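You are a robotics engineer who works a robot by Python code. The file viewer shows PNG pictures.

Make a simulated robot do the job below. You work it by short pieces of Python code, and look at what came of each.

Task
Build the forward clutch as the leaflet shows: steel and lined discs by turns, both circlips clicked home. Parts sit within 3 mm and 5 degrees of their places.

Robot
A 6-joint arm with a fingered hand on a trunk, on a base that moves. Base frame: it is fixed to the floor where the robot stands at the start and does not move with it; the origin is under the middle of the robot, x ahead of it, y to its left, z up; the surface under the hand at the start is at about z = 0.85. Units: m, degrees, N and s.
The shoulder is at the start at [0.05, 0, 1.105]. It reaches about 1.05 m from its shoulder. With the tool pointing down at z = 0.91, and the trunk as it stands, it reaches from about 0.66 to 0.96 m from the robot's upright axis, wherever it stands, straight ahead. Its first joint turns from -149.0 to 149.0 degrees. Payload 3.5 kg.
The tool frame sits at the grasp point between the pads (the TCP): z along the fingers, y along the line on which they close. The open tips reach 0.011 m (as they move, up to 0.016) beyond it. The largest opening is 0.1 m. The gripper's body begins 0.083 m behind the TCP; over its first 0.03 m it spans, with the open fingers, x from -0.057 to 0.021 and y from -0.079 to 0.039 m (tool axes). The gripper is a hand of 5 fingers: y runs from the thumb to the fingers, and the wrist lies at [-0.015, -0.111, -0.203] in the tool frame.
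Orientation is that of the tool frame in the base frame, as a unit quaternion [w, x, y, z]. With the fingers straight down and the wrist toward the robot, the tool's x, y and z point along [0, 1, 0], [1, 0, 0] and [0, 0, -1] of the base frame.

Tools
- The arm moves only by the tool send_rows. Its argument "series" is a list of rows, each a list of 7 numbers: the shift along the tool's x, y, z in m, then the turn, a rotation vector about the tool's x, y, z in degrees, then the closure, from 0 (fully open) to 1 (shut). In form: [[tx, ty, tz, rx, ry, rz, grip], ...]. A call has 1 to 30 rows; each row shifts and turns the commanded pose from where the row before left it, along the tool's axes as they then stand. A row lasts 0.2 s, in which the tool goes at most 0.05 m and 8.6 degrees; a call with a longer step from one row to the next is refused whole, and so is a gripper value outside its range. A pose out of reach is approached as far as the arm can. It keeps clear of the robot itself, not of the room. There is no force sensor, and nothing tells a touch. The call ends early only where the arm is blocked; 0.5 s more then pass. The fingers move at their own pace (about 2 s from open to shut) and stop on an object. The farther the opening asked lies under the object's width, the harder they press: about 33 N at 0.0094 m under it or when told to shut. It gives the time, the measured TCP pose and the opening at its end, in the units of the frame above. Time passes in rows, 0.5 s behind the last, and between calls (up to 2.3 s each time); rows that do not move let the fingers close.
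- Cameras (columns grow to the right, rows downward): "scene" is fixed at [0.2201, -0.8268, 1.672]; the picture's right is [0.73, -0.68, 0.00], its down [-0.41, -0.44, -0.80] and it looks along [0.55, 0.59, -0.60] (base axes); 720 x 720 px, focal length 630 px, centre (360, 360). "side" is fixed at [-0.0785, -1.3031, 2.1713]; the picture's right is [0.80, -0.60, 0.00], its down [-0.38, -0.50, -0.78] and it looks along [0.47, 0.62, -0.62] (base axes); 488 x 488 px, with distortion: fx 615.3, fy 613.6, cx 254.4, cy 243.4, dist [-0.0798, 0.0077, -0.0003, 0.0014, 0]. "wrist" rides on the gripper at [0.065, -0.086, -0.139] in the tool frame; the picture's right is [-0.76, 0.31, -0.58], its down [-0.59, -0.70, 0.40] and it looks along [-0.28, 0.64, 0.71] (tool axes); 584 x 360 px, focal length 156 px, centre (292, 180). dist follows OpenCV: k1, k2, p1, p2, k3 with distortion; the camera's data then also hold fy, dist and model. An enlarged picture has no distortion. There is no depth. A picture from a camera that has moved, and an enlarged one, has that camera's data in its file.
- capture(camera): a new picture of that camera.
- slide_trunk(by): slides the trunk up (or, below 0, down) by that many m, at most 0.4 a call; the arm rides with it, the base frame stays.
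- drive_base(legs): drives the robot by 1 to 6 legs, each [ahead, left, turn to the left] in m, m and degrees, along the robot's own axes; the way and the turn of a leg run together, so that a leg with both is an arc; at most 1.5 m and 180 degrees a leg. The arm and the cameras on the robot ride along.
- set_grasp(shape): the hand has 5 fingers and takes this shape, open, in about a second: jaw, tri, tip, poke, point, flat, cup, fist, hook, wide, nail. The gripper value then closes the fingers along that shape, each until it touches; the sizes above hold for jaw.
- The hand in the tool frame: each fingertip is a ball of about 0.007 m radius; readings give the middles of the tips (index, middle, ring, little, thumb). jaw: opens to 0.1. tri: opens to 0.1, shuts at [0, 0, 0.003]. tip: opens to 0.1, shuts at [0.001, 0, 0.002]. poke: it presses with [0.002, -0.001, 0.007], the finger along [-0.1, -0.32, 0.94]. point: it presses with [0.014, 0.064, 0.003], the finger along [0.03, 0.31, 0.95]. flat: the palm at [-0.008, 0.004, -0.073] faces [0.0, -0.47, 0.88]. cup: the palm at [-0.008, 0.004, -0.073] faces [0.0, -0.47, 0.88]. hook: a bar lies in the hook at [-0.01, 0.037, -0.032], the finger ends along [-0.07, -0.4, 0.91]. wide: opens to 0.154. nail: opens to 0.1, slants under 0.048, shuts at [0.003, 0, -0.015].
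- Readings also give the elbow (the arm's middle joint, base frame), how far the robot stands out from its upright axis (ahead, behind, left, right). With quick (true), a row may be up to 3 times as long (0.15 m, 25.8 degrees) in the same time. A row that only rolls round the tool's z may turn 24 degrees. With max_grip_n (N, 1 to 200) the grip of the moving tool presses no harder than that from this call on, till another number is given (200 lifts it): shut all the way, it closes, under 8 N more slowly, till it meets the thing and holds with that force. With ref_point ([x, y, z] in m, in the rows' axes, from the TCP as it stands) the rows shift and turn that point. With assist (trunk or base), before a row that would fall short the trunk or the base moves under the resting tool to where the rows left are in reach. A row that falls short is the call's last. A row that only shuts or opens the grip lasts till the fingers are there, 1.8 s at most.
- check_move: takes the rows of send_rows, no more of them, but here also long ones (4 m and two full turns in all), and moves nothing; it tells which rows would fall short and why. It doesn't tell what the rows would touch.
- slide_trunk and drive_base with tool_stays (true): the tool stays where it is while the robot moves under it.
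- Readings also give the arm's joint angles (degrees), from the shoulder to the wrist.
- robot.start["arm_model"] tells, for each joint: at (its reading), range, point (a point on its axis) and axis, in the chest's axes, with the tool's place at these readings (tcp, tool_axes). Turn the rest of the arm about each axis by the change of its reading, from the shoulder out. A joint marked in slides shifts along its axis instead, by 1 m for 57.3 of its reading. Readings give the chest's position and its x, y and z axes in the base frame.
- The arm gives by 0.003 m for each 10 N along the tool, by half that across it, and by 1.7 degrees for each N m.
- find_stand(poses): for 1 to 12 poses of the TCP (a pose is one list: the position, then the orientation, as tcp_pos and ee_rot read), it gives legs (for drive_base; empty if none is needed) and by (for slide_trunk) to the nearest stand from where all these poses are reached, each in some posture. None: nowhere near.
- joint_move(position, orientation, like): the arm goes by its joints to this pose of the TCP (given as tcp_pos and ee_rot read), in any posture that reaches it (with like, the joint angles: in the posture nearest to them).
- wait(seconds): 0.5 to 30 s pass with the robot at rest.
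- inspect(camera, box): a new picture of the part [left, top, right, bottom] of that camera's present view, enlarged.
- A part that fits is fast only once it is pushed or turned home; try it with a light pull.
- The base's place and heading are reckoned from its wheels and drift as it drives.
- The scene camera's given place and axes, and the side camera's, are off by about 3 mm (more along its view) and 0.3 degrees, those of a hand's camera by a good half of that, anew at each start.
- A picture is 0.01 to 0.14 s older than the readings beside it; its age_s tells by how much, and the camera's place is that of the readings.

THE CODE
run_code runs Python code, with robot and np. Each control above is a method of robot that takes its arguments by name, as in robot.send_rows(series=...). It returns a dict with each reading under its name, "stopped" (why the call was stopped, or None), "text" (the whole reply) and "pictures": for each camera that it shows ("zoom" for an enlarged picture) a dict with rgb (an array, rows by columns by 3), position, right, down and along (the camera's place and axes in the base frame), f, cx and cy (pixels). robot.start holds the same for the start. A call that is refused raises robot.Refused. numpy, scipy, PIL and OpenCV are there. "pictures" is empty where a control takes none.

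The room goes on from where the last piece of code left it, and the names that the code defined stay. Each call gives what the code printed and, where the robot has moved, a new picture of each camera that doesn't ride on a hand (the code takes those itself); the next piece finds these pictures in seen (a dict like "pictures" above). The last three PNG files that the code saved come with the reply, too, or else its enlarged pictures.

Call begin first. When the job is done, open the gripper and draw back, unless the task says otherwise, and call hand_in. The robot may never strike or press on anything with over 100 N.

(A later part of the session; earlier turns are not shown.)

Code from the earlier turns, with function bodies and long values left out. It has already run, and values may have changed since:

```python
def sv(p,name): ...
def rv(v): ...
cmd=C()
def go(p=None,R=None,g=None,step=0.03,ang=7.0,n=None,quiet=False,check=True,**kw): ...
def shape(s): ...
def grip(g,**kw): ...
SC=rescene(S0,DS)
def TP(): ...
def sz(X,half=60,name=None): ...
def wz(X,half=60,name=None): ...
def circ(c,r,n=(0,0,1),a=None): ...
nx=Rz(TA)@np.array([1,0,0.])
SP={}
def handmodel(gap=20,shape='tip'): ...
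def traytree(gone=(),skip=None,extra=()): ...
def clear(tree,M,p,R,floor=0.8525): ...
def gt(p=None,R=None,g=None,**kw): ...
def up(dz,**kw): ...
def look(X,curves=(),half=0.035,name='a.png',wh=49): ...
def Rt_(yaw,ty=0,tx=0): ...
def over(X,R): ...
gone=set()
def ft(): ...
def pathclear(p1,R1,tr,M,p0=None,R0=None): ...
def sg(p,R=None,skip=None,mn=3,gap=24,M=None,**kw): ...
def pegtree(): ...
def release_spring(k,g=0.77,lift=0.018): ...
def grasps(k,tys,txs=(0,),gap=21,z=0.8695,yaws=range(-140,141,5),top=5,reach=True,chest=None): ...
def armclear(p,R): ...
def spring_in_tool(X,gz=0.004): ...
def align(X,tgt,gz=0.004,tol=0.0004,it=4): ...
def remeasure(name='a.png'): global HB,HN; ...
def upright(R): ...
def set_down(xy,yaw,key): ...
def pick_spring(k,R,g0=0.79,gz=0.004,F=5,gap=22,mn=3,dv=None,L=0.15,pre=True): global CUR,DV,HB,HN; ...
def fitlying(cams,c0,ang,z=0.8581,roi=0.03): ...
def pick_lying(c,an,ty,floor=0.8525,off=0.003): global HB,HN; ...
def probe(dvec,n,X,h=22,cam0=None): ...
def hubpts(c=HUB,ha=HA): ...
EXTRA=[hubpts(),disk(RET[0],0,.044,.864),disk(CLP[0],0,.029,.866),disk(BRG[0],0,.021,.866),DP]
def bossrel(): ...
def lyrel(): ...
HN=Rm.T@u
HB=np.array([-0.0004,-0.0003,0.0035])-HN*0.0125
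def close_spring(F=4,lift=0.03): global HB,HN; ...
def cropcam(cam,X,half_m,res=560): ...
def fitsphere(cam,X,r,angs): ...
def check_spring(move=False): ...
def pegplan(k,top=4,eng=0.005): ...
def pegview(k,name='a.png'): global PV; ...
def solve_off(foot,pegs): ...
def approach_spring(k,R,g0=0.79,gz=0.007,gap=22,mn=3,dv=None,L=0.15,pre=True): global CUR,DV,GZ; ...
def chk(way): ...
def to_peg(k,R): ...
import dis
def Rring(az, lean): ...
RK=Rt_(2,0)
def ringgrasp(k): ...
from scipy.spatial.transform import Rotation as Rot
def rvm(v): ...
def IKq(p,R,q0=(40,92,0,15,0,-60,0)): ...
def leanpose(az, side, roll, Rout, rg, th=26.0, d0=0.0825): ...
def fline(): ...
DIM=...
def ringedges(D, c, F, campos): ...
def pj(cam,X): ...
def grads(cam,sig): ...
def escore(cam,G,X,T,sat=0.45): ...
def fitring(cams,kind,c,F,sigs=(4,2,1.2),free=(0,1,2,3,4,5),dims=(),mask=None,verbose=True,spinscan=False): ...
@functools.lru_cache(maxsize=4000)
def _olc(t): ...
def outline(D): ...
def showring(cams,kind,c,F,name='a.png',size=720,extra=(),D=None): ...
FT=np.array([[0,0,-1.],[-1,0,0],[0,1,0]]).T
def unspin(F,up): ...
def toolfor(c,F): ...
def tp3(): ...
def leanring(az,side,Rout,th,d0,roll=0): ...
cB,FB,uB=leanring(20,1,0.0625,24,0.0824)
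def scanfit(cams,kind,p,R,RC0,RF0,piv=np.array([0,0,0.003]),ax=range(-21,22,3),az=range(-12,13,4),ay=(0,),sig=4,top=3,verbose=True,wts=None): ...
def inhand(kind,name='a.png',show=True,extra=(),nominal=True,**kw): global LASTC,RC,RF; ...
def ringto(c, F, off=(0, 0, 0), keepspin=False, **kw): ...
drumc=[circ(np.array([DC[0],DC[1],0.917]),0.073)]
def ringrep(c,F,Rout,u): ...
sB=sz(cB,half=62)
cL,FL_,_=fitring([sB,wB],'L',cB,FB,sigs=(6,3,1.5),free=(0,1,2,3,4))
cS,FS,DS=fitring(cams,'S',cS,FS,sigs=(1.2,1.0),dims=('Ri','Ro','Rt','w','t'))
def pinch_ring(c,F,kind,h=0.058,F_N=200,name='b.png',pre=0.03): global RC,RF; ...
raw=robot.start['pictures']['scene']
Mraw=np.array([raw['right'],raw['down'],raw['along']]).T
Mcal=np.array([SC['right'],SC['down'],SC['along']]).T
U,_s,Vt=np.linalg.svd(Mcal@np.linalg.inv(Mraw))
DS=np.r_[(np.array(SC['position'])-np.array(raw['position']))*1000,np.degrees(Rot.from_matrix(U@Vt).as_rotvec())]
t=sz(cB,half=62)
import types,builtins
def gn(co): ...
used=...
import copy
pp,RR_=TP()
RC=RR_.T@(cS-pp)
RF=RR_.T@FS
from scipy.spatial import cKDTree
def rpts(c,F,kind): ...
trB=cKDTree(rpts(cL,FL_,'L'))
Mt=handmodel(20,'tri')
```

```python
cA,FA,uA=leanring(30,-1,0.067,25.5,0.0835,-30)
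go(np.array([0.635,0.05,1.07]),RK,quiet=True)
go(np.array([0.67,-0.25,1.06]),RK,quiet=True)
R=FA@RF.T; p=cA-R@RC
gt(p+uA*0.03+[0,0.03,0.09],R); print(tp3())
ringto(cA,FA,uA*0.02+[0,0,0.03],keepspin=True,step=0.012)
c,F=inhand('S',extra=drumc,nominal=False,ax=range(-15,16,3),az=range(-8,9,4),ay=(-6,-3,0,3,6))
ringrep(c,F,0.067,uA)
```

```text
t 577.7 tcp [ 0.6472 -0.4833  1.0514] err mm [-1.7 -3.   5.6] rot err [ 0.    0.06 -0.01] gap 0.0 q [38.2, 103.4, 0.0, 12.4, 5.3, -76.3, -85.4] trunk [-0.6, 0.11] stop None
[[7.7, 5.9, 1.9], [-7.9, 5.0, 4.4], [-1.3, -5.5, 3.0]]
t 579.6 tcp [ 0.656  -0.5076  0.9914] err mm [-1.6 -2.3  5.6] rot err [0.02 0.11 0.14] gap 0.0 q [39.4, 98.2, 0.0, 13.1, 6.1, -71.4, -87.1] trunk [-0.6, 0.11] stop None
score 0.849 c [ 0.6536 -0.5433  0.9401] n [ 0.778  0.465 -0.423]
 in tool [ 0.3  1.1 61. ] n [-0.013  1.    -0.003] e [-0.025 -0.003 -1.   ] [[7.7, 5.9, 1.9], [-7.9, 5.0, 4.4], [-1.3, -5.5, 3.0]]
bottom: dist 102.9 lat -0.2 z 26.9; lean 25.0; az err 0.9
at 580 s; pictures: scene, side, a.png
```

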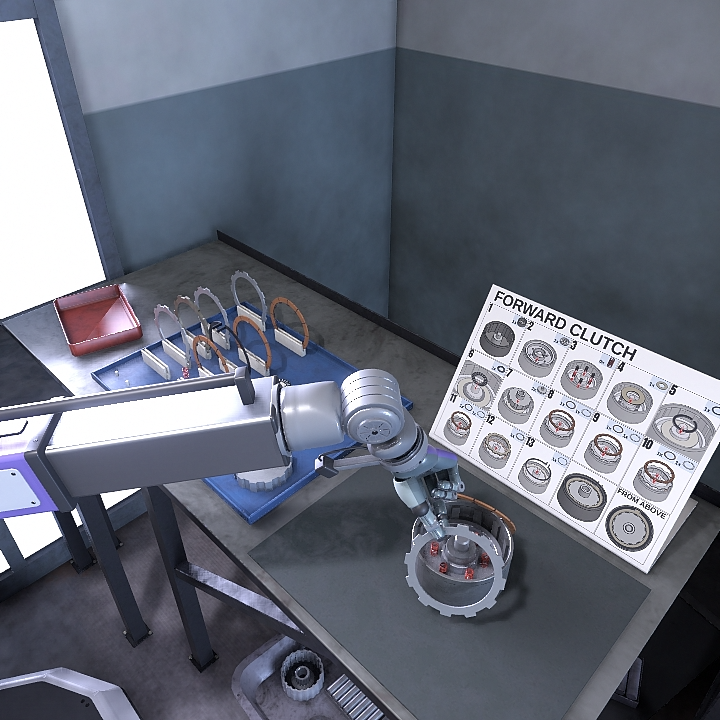

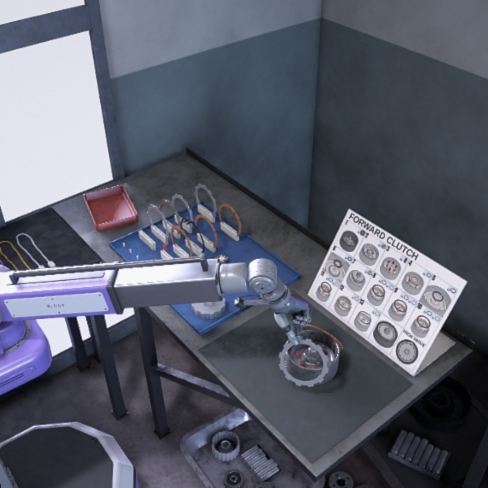

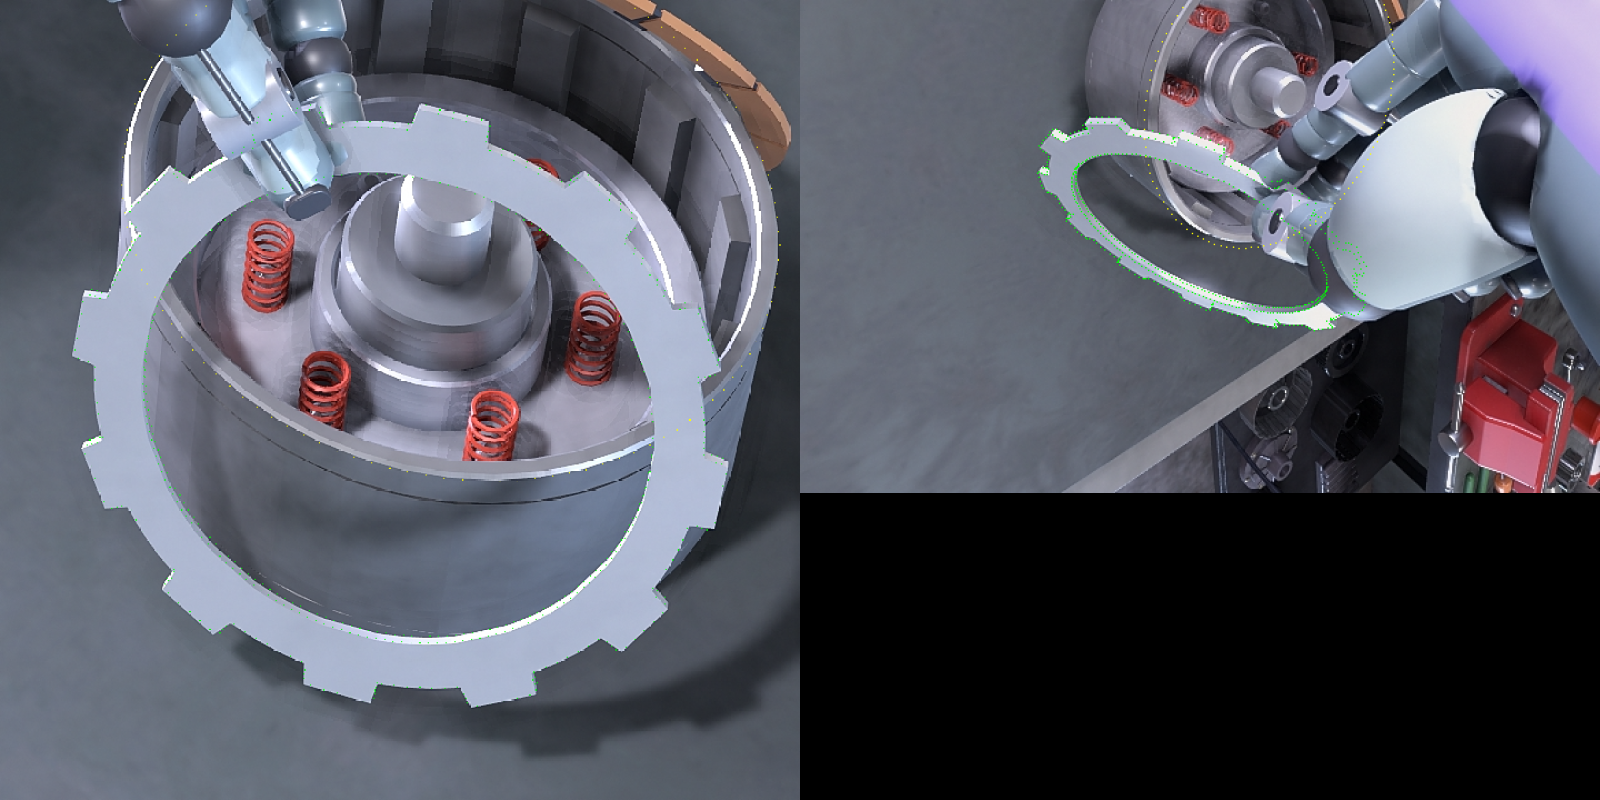

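```python
ringto(cA,FA,uA*0.008+[0,0,0.005],keepspin=True,step=0.006)
ringto(cA,FA,uA*0.001+[0,0,0.0005],keepspin=True,step=0.002)
c,F=inhand('S',extra=drumc,nominal=False,ax=range(-6,7,3),az=range(-4,5,4))
ringrep(c,F,0.067,uA)
```

```text
t 580.9 tcp [ 0.6657 -0.5     0.9692] err mm [-1.4 -0.9  5. ] rot err [0.02 0.27 0.07] gap 0.0 q [38.1, 96.3, 0.0, 12.8, 4.5, -68.3, -86.1] trunk [-0.6, 0.11] stop None
t 582.1 tcp [ 0.6707 -0.4981  0.9657] err mm [-2.5 -2.5  6. ] rot err [0.02 0.27 0.07] gap 0.0 q [37.5, 95.9, 0.0, 13.0, 4.3, -67.8, -85.6] trunk [-0.6, 0.11] stop None
score 0.852 c [ 0.6714 -0.534   0.9159] n [ 0.795  0.485 -0.363]
 in tool [-1.   3.2 59.6] n [-0.034  0.996 -0.078] e [-0.013 -0.079 -0.997] [[8.4, 4.9, 1.6], [-8.9, 4.2, 2.6], [-1.2, -5.7, 3.5]]
bottom: dist 78.8 lat 0.7 z 1.0; lean 21.3; az err 1.4
at 582 s; pictures: scene, side, a.png
```

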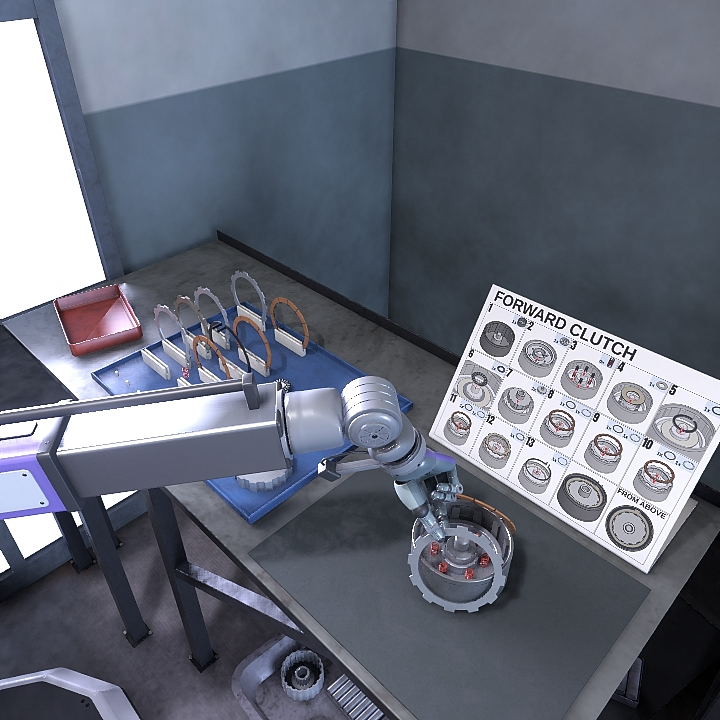

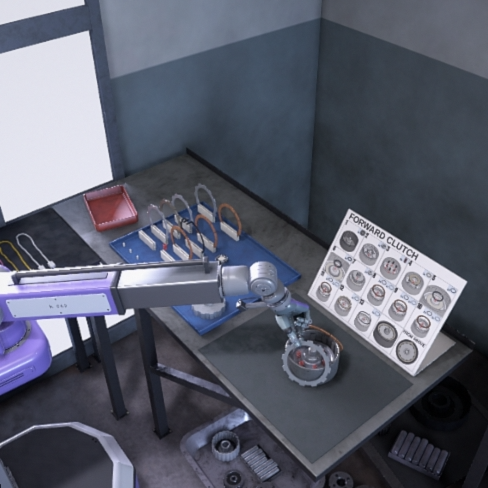

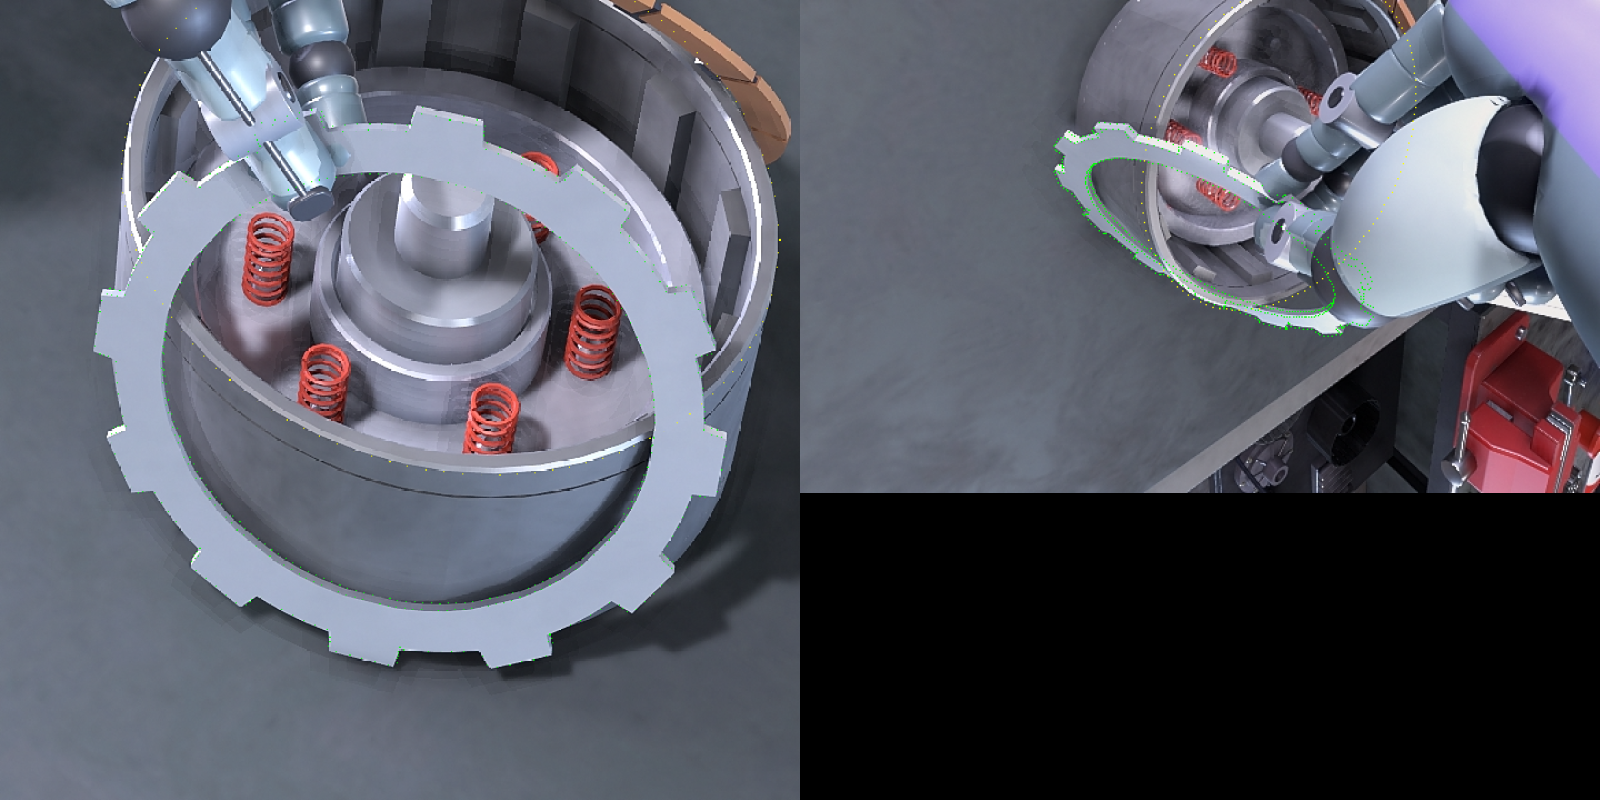

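```python
cA2,FA2,_=leanring(30,-1,0.067,24.5,0.082,-30)
ringto(cA2,FA2,[0,0,0.0003],keepspin=True,step=0.002,ang=1.5)
grip(0.93); print(tp3()); a=sz(cA,half=62)
grip(0.8); print(tp3())
cams=[sz(cA,half=62),wz(cA,110)]
c,F,_=fitring(cams,'S',cA2,FA2,sigs=(6,3,1.5)); ringrep(c,F,0.067,uA)
showring(cams,'S',c,F,extra=drumc,size=800)
```

```text
t 583.1 tcp [ 0.6743 -0.496   0.9631] err mm [-0.8 -1.4  5.1] rot err [-0.1   0.09  0.14] gap 0.0 q [36.3, 95.8, 0.0, 13.3, 0.0, -68.7, -83.1] trunk [-0.6, 0.11] stop None
[[8.4, 10.8, 2.7], [-9.1, 10.2, 3.3], [0.4, -11.6, 2.1]]
[[9.7, 16.6, 4.8], [-8.7, 16.1, 3.9], [0.5, -17.5, 2.9]]
ring c [ 0.6737 -0.5325  0.9126] n [ 0.799  0.444 -0.404] score 0.812 {}
bottom: dist 78.8 lat -0.4 z -1.2; lean 23.8; az err -0.9
at 585 s; pictures: scene, side, a.png
```

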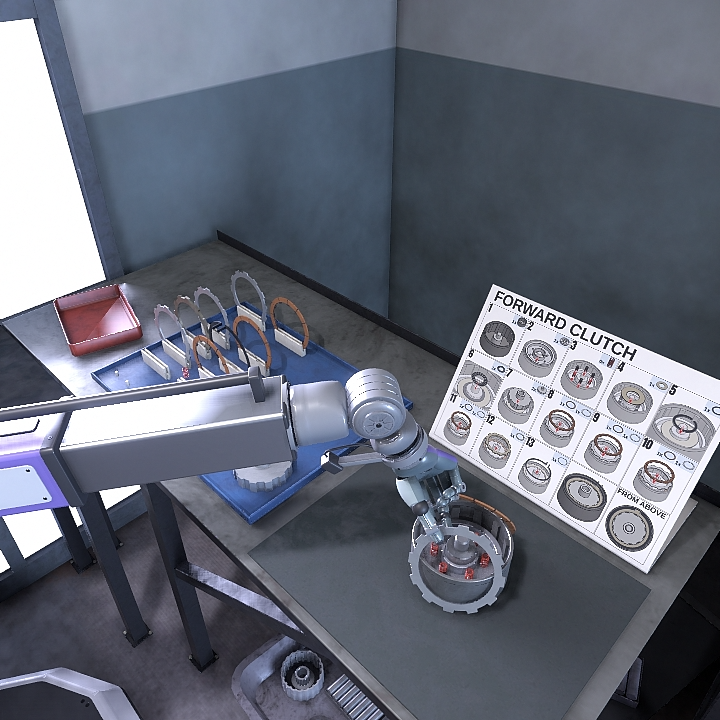

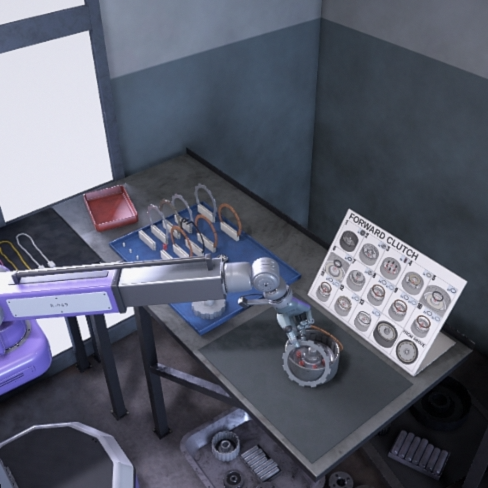

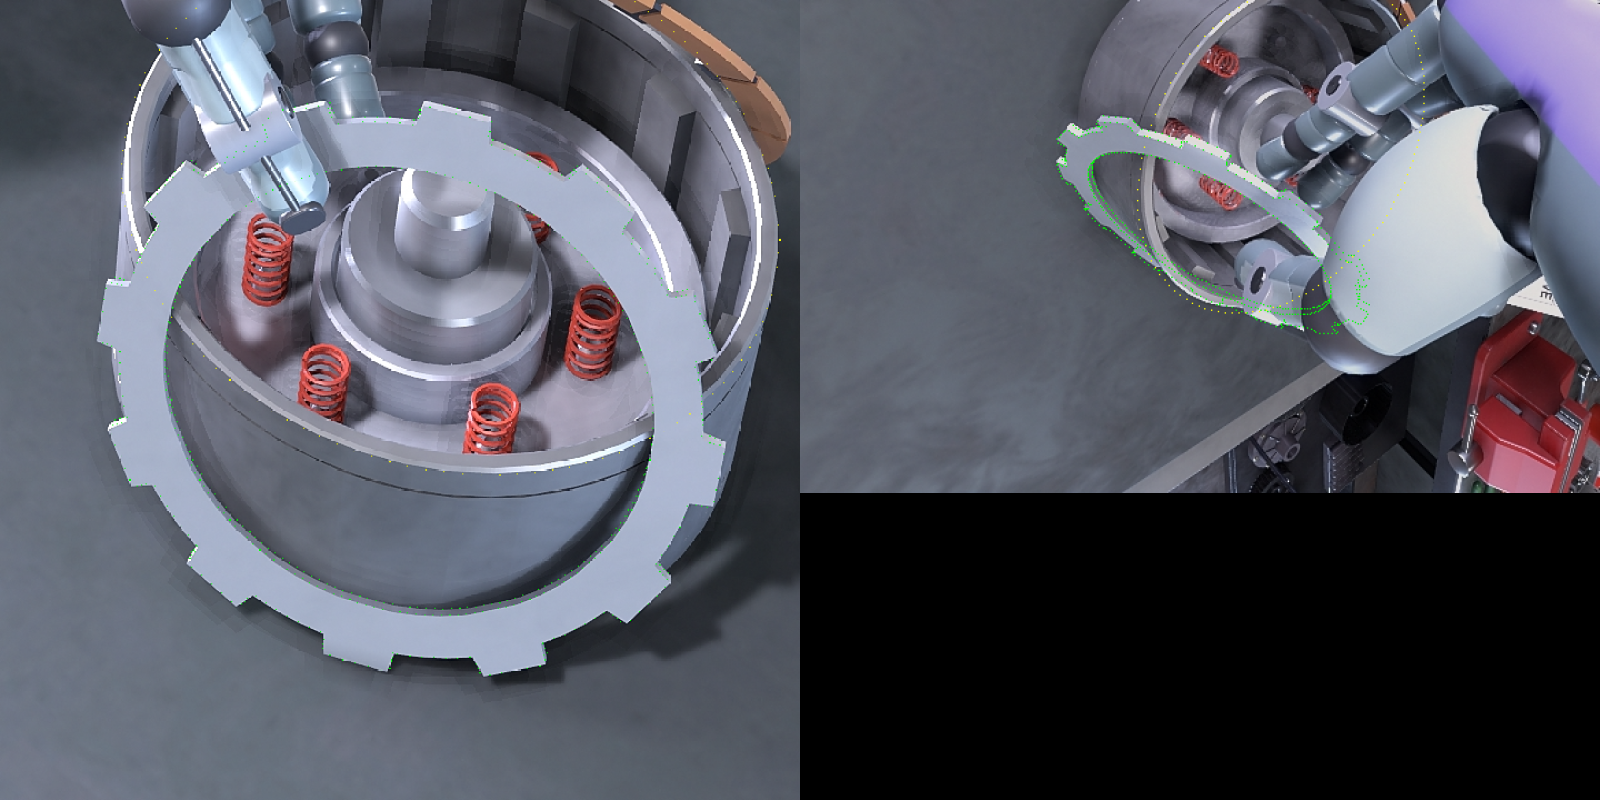

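```python
PA_rel=(cmd.p.copy(),cmd.R.copy()); cSp,FSp=c.copy(),F.copy()
go(cmd.p-cmd.R[:,2]*0.035,step=0.008,quiet=True)
go(cmd.p+np.array([0,0.02,0.05]),quiet=True)
go(np.array([0.72,-0.20,1.04]),Rt_(-20,0))
shape('tip'); grip(0.79,max_grip_n=15)
print(gone)
grasps(4,range(0,26,5),txs=(-5,0,5),yaws=range(-100,-59,5),top=8,reach=True,z=0.8665)
s=sz(cA,half=70); sv(s,'a.png')
```

```text
t 590.4 tcp [ 0.7174 -0.2004  1.0466] err mm [-2.6 -0.4  6.6] rot err [ 0.   -0.   -0.11] gap 0.0186 q [17.7, 103.9, 0.0, 7.0, -1.6, -66.9, 2.6] trunk [-0.6, 0.11] stop None
{'S1', 'L1'}
4 (7.3, 1, -80, 15, -5, [-29.4, 85.0, 6.7, -44.3, -88.0, 116.7])
4 (7.3, 1, -80, 10, -5, [-28.9, 85.6, 7.6, -42.7, -91.7, 112.9])
4 (7.3, 1, -85, 20, 0, [-28.7, 85.3, 6.1, -41.6, -86.1, 123.8])
4 (7.3, 1, -85, 20, -5, [-30.2, 84.3, 6.6, -46.0, -88.1, 124.3])
4 (7.3, 1, -85, 15, 5, [-26.5, 86.9, 6.6, -34.9, -87.6, 118.9])
4 (7.2, 1, -80, 15, 0, [-27.9, 86.0, 6.4, -39.7, -86.2, 115.7])
4 (7.1, 1, -85, 15, 0, [-28.1, 86.0, 7.0, -39.5, -89.6, 119.7])
4 (7.1, 1, -85, 15, -5, [-29.5, 85.1, 7.4, -43.9, -91.6, 120.3])
at 594 s; pictures: scene, side, a.png
```

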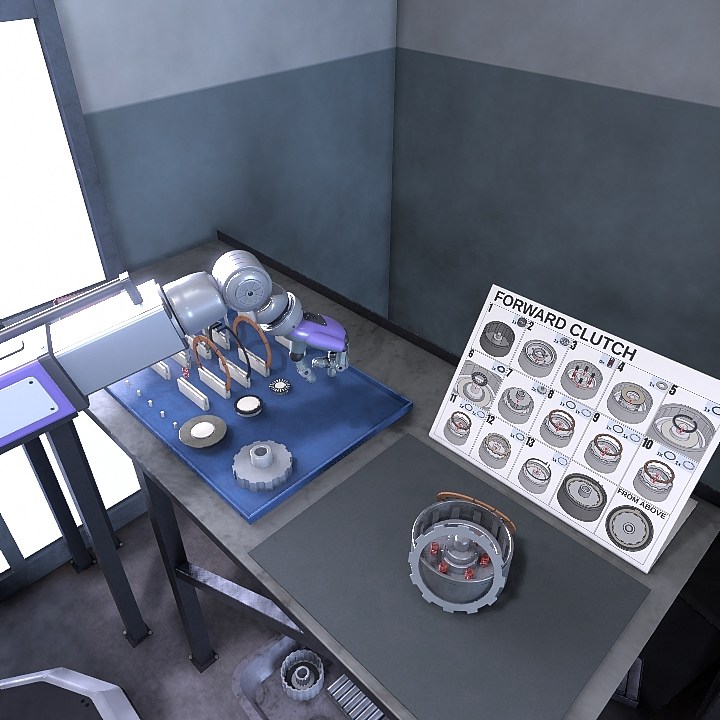

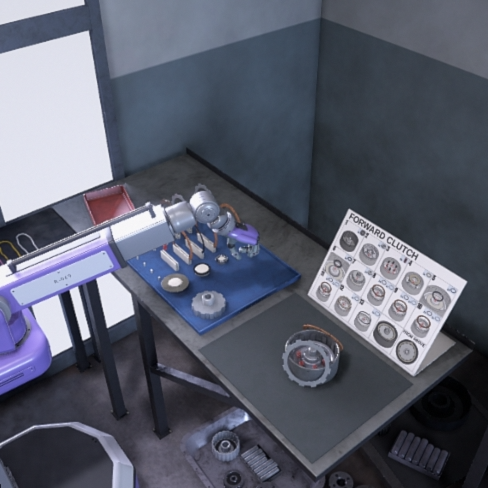

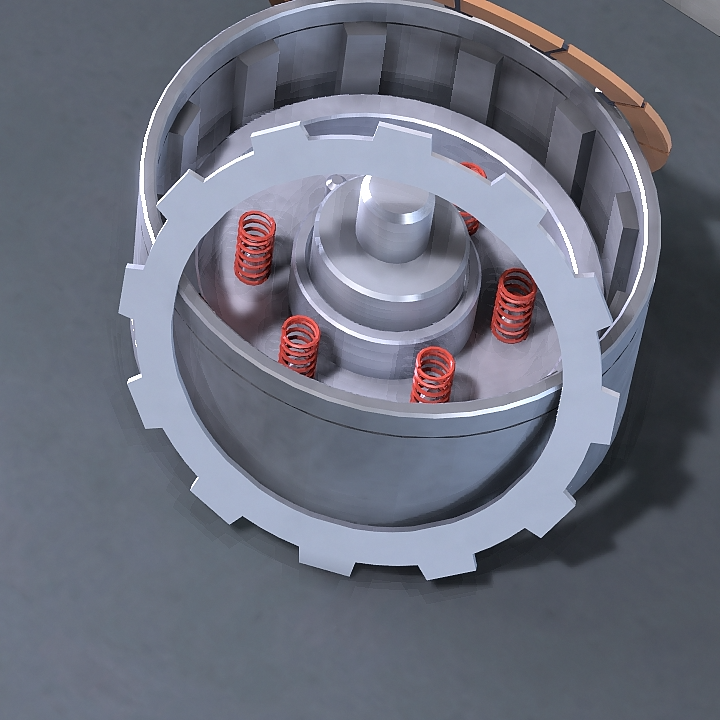

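```python
R4=Rt_(-80,15); X4=SP[4]-[0,0,0.007]; P4=over(X4,R4)
way=[(np.array([0.66,-0.08,0.99]),Rt_(-60,10)),(np.array([0.62,0.0,0.97]),Rt_(-80,18)),(P4-R4[:,2]*0.09+[-0.01,0,0],R4),(P4-R4[:,2]*0.06,R4),(P4,R4)]
print(chk(way))
tr=traytree(gone,4,EXTRA); Mh=handmodel(22)
p0,R0_=cmd.p,cmd.R
for p1,R1 in way:
    print(p1.round(3),pathclear(p1,R1,tr,Mh,p0,R0_),armclear(p1,R1),IKq(p1,R1,(0,92,0,8,0,-60,60))); p0,R0_=p1,R1
```

```text
every row is in reach
[ 0.66 -0.08  0.99] 98.18278263834482 204.79822732452467 [  0.8  99.2   0.    2.1 -27.9 -72.7  64.6]
[0.62 0.   0.97] 64.45331518339012 182.45328668873293 [-11.6  96.3   0.    0.4 -38.  -81.7  98.4]
[0.624 0.173 0.959] 40.74127703385276 158.29905192083135 [-29.1  94.6   0.    4.6 -39.7 -93.7 111.1]
[0.641 0.174 0.93 ] 22.705340989782496 124.9961025632022 [-28.4  91.6   0.    5.4 -39.6 -90.9 112.5]
[0.657 0.177 0.872] 6.912381021795424 74.2274088194026 [-27.9  86.    0.    6.4 -39.7 -86.2 115.7]
at 594 s; pictures: scene, side
```

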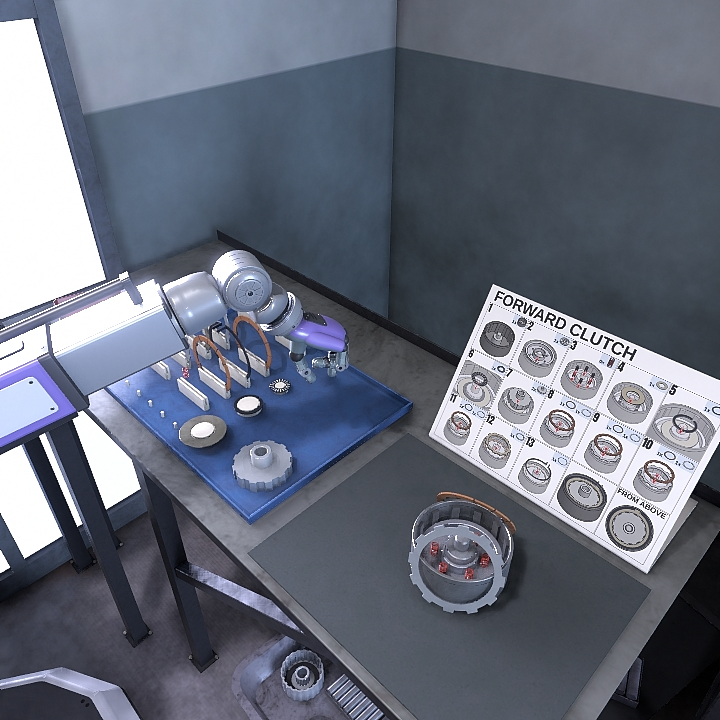

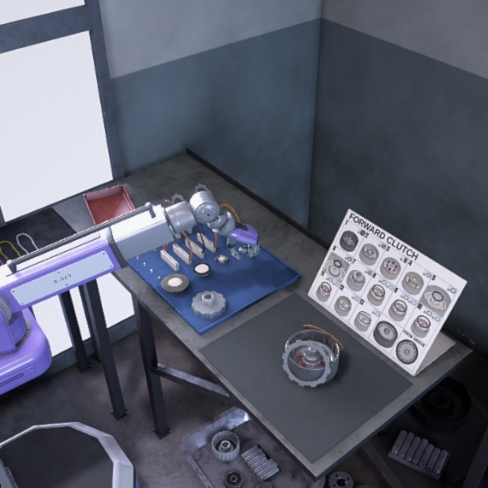

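```python
WAY4=way
for p1,R1 in way[:4]: sg(p1,R1,skip=4,mn=10,gap=22)
print(ft())
approach_spring(4,R4,dv=-R4[:,2],mn=3,L=0.06,pre=False)
```

```text
[[1.2, 17.0, 3.7], [0.1, -18.8, 2.7]]
arm clearance 74.0
t 601.1 tcp [0.648  0.1751 0.8994] err mm [-2.4 -1.1  5.9] rot err [-0.08  0.12  0.17] gap 0.0198 q [-27.9, 88.7, 0.0, 5.7, -39.6, -88.2, 113.9] trunk [-0.6, 0.11] stop None
early [ 0.8 -0.3  1.9]
t 602.5 tcp [0.6561 0.1753 0.8762] err mm [-0.9 -2.3  5.8] rot err [-0.08  0.12  0.17] gap 0.0198 q [-27.7, 86.5, 0.0, 6.2, -39.7, -86.3, 115.1] trunk [-0.6, 0.11] stop None
spring - finger line (tool) [ 0.1 -0.3  1.8]
at 603 s; pictures: scene, side, c.png
```

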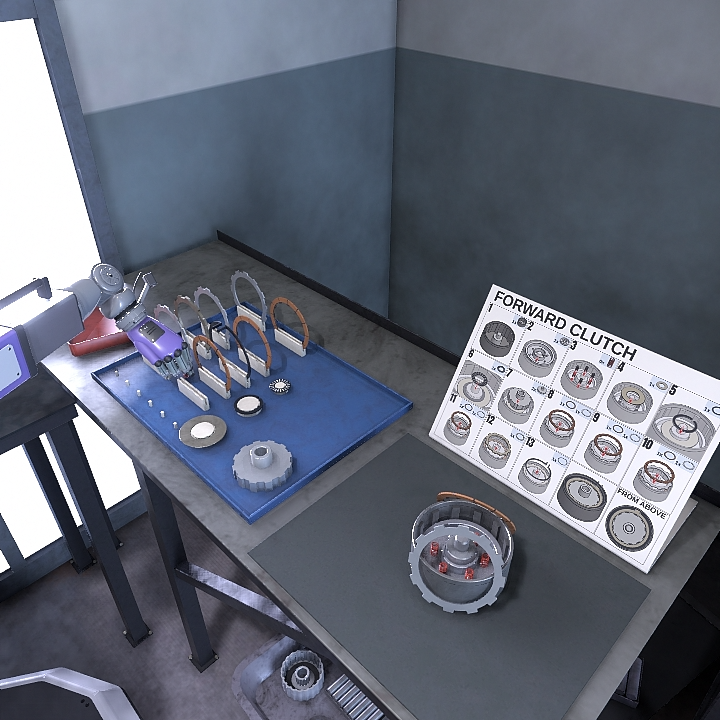

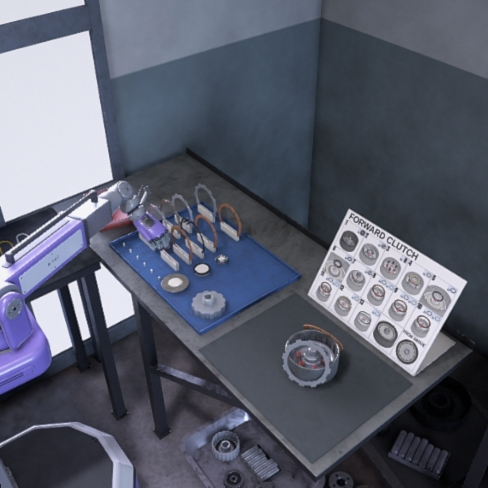

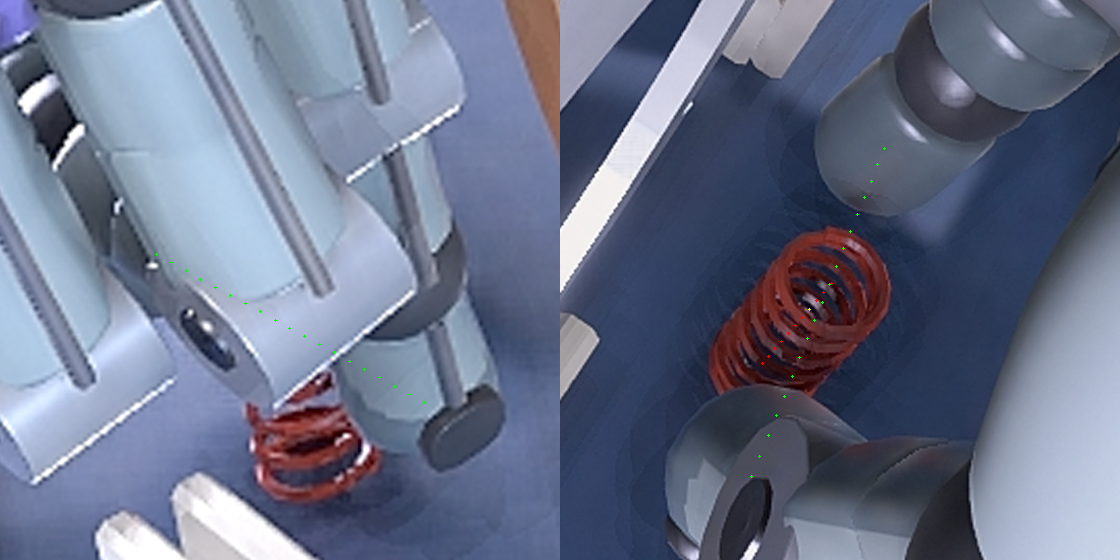

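```python
go(cmd.p+np.array([0,0,-0.0016])+R4@np.array([0.0003,-0.0002,0]),n=2,quiet=True)
check_spring()
```

```text
spring - finger line (tool) [ 0.4 -0.8 -0.3]
at 603 s; pictures: scene, side, c.png
```

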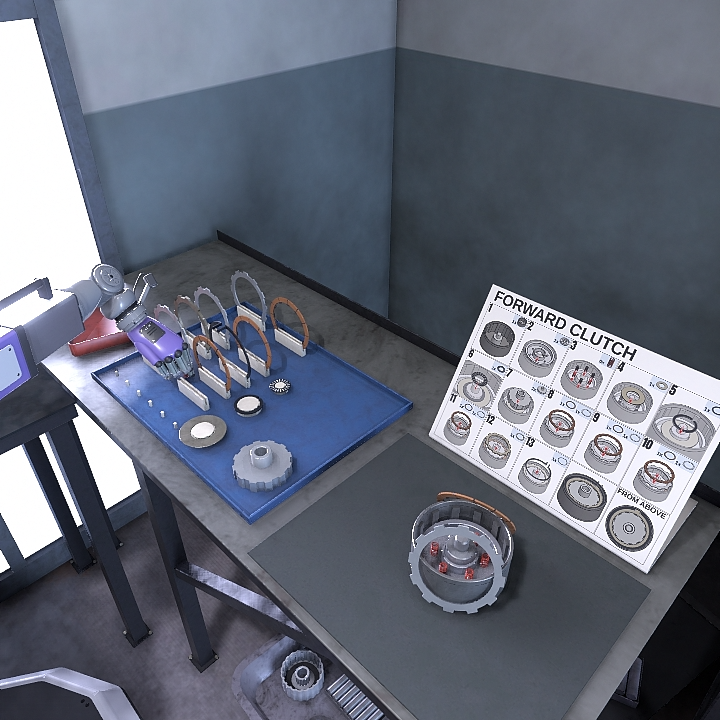

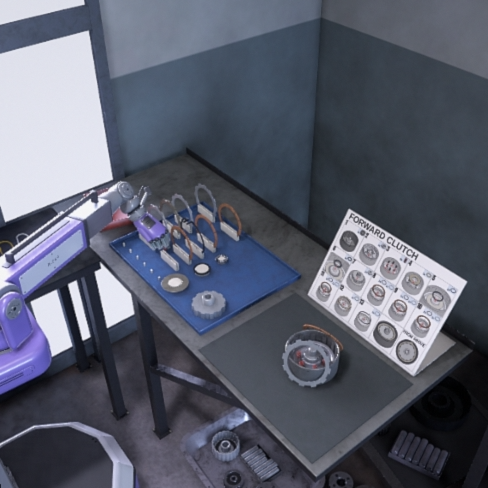

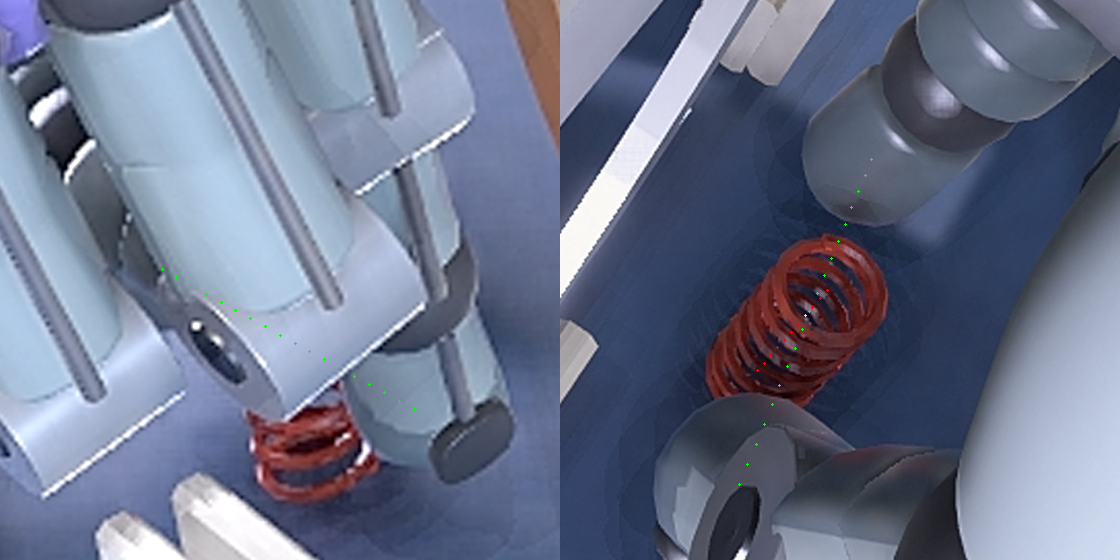

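```python
close_spring(lift=0.03)
print(HB,HN)
```

```text
[[1.0, 14.4, 2.4], [0.6, -15.4, 3.8]]
[[1.2, 9.9, 1.3], [0.0, -10.8, 3.2]] 0.0062
[[1.2, 9.9, 1.3], [0.0, -10.8, 3.2]] 0.0062
spring c [0.6492 0.1749 0.8924] n [-0.014 -0.001  1.   ] bottom [0.6493 0.1749 0.8819] cost 0.19 [14, 21]
 in tool: bottom [-4.3  0.6 18.6] axis [ 0.244 -0.001 -0.97 ]
[-0.0043  0.0006  0.0186] [ 0.2444 -0.0008 -0.9697]
at 607 s; pictures: scene, side, b.png, a.png
```

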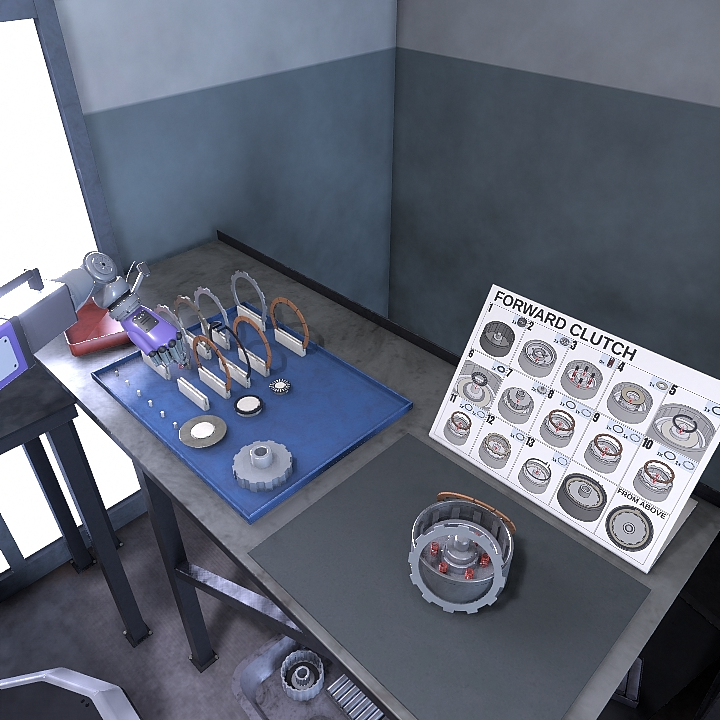

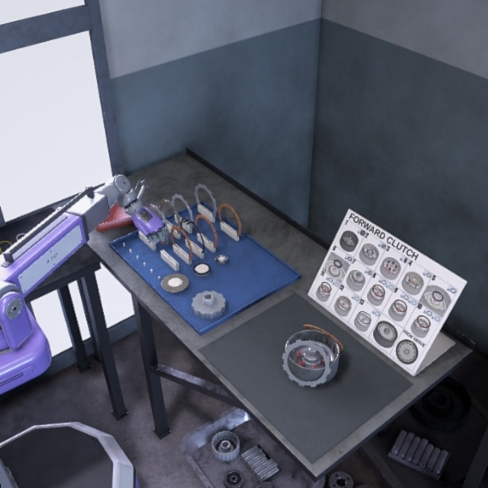

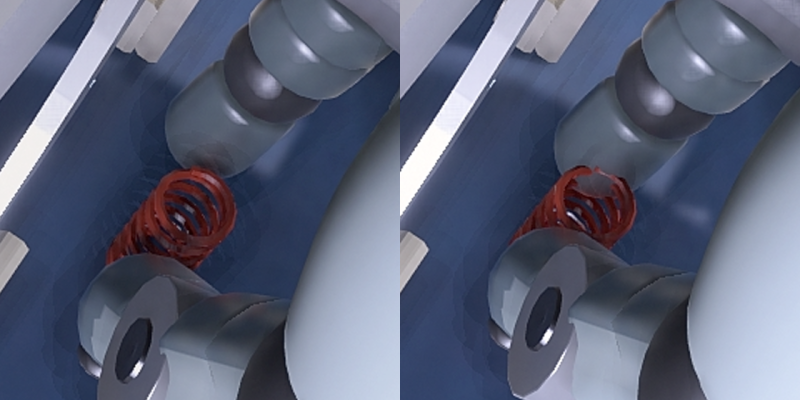

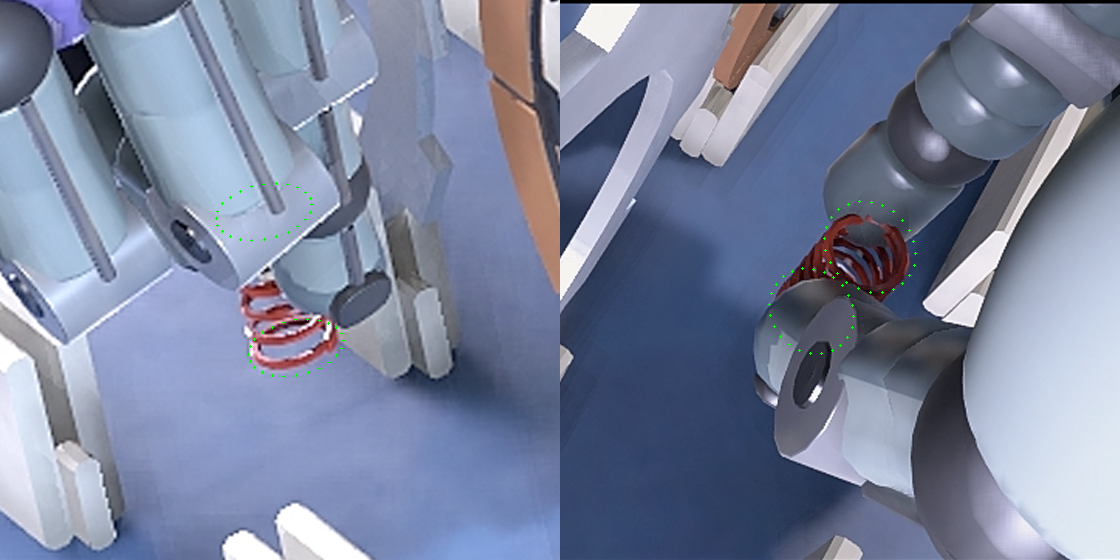

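```python
for p1,R1 in WAY4[3::-1]: sg(p1,R1,skip=4,mn=5,gap=22,step=0.02)
go(np.array([0.78,-0.11,0.93]),Rt_(-20,14),step=0.02)
remeasure(); print(HB,HN)
c=set_down.__code__; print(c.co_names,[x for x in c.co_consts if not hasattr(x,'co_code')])
```

```text
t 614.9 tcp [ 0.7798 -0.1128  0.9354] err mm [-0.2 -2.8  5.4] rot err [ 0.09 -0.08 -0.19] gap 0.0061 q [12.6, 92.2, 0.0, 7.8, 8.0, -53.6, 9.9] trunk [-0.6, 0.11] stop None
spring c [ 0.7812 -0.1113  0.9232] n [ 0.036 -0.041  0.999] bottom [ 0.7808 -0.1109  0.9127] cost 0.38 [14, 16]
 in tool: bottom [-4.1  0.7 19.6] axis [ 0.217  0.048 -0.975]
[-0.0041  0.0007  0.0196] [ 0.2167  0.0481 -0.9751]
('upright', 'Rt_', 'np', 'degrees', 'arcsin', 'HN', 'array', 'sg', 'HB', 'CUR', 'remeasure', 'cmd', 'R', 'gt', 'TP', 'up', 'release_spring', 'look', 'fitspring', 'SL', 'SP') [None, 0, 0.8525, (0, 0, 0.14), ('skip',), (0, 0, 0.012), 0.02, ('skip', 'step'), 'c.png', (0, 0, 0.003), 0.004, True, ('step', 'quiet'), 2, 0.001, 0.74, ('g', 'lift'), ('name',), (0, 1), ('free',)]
at 615 s; pictures: scene, side, a.png
```

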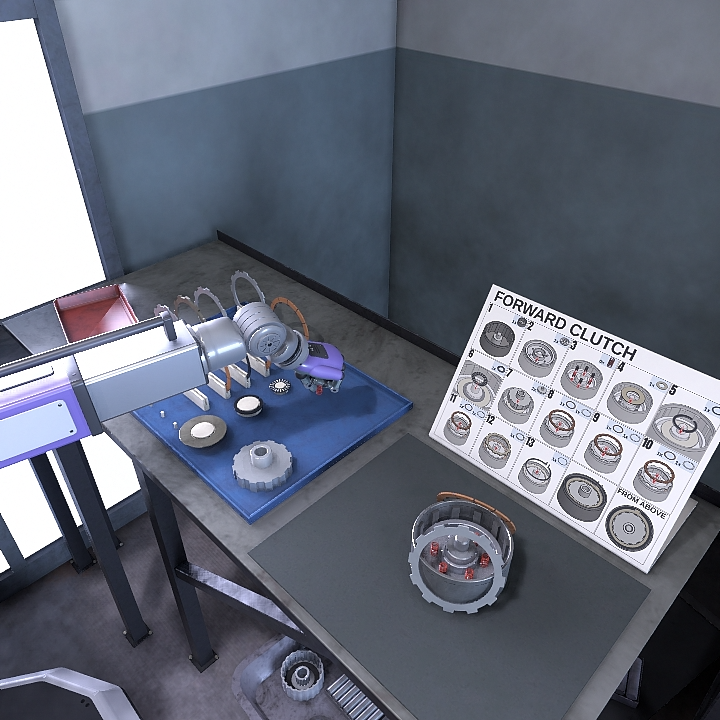

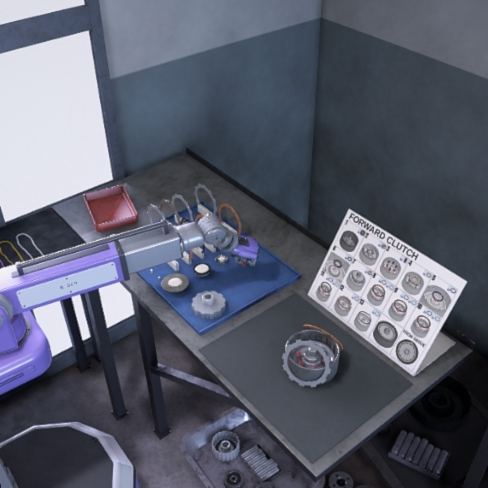

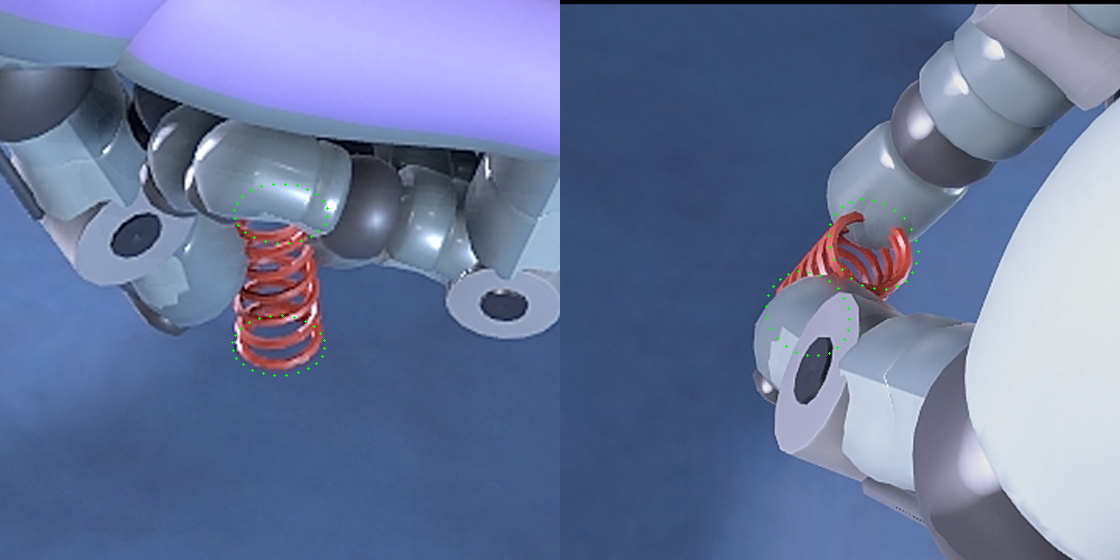

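```python
set_down((0.79,-0.12),-20,4)
print(SP,ft())
```

```text
spring c [ 0.7893 -0.1205  0.8769] n [ 0.015 -0.025  1.   ] bottom [ 0.7891 -0.1202  0.8664] cost 0.44 [18, 15]
 in tool: bottom [-4.   0.4 19.6] axis [ 0.201  0.069 -0.977]
spring c [ 0.7893 -0.1197  0.8687] n [ 0.001 -0.002  1.   ] bottom [ 0.7893 -0.1197  0.8582] cost 0.33 [15, 21]
 in tool: bottom [-3.6 -0.3 18.3] axis [ 0.199  0.071 -0.977]
[[1.2, 15.0, 2.8], [0.1, -14.5, 2.3]]
[[1.1, 20.6, 3.6], [0.0, -20.7, 3.1]]
spring c [ 0.7863 -0.1202  0.863 ] n [0. 0. 1.] bottom [ 0.7863 -0.1202  0.8525] cost 2.87 [23, 21]
{4: array([ 0.7863, -0.1202,  0.8735])} [[1.1, 20.6, 3.6], [0.0, -20.7, 3.1]]
at 625 s; pictures: scene, side, c.png, b.png
```

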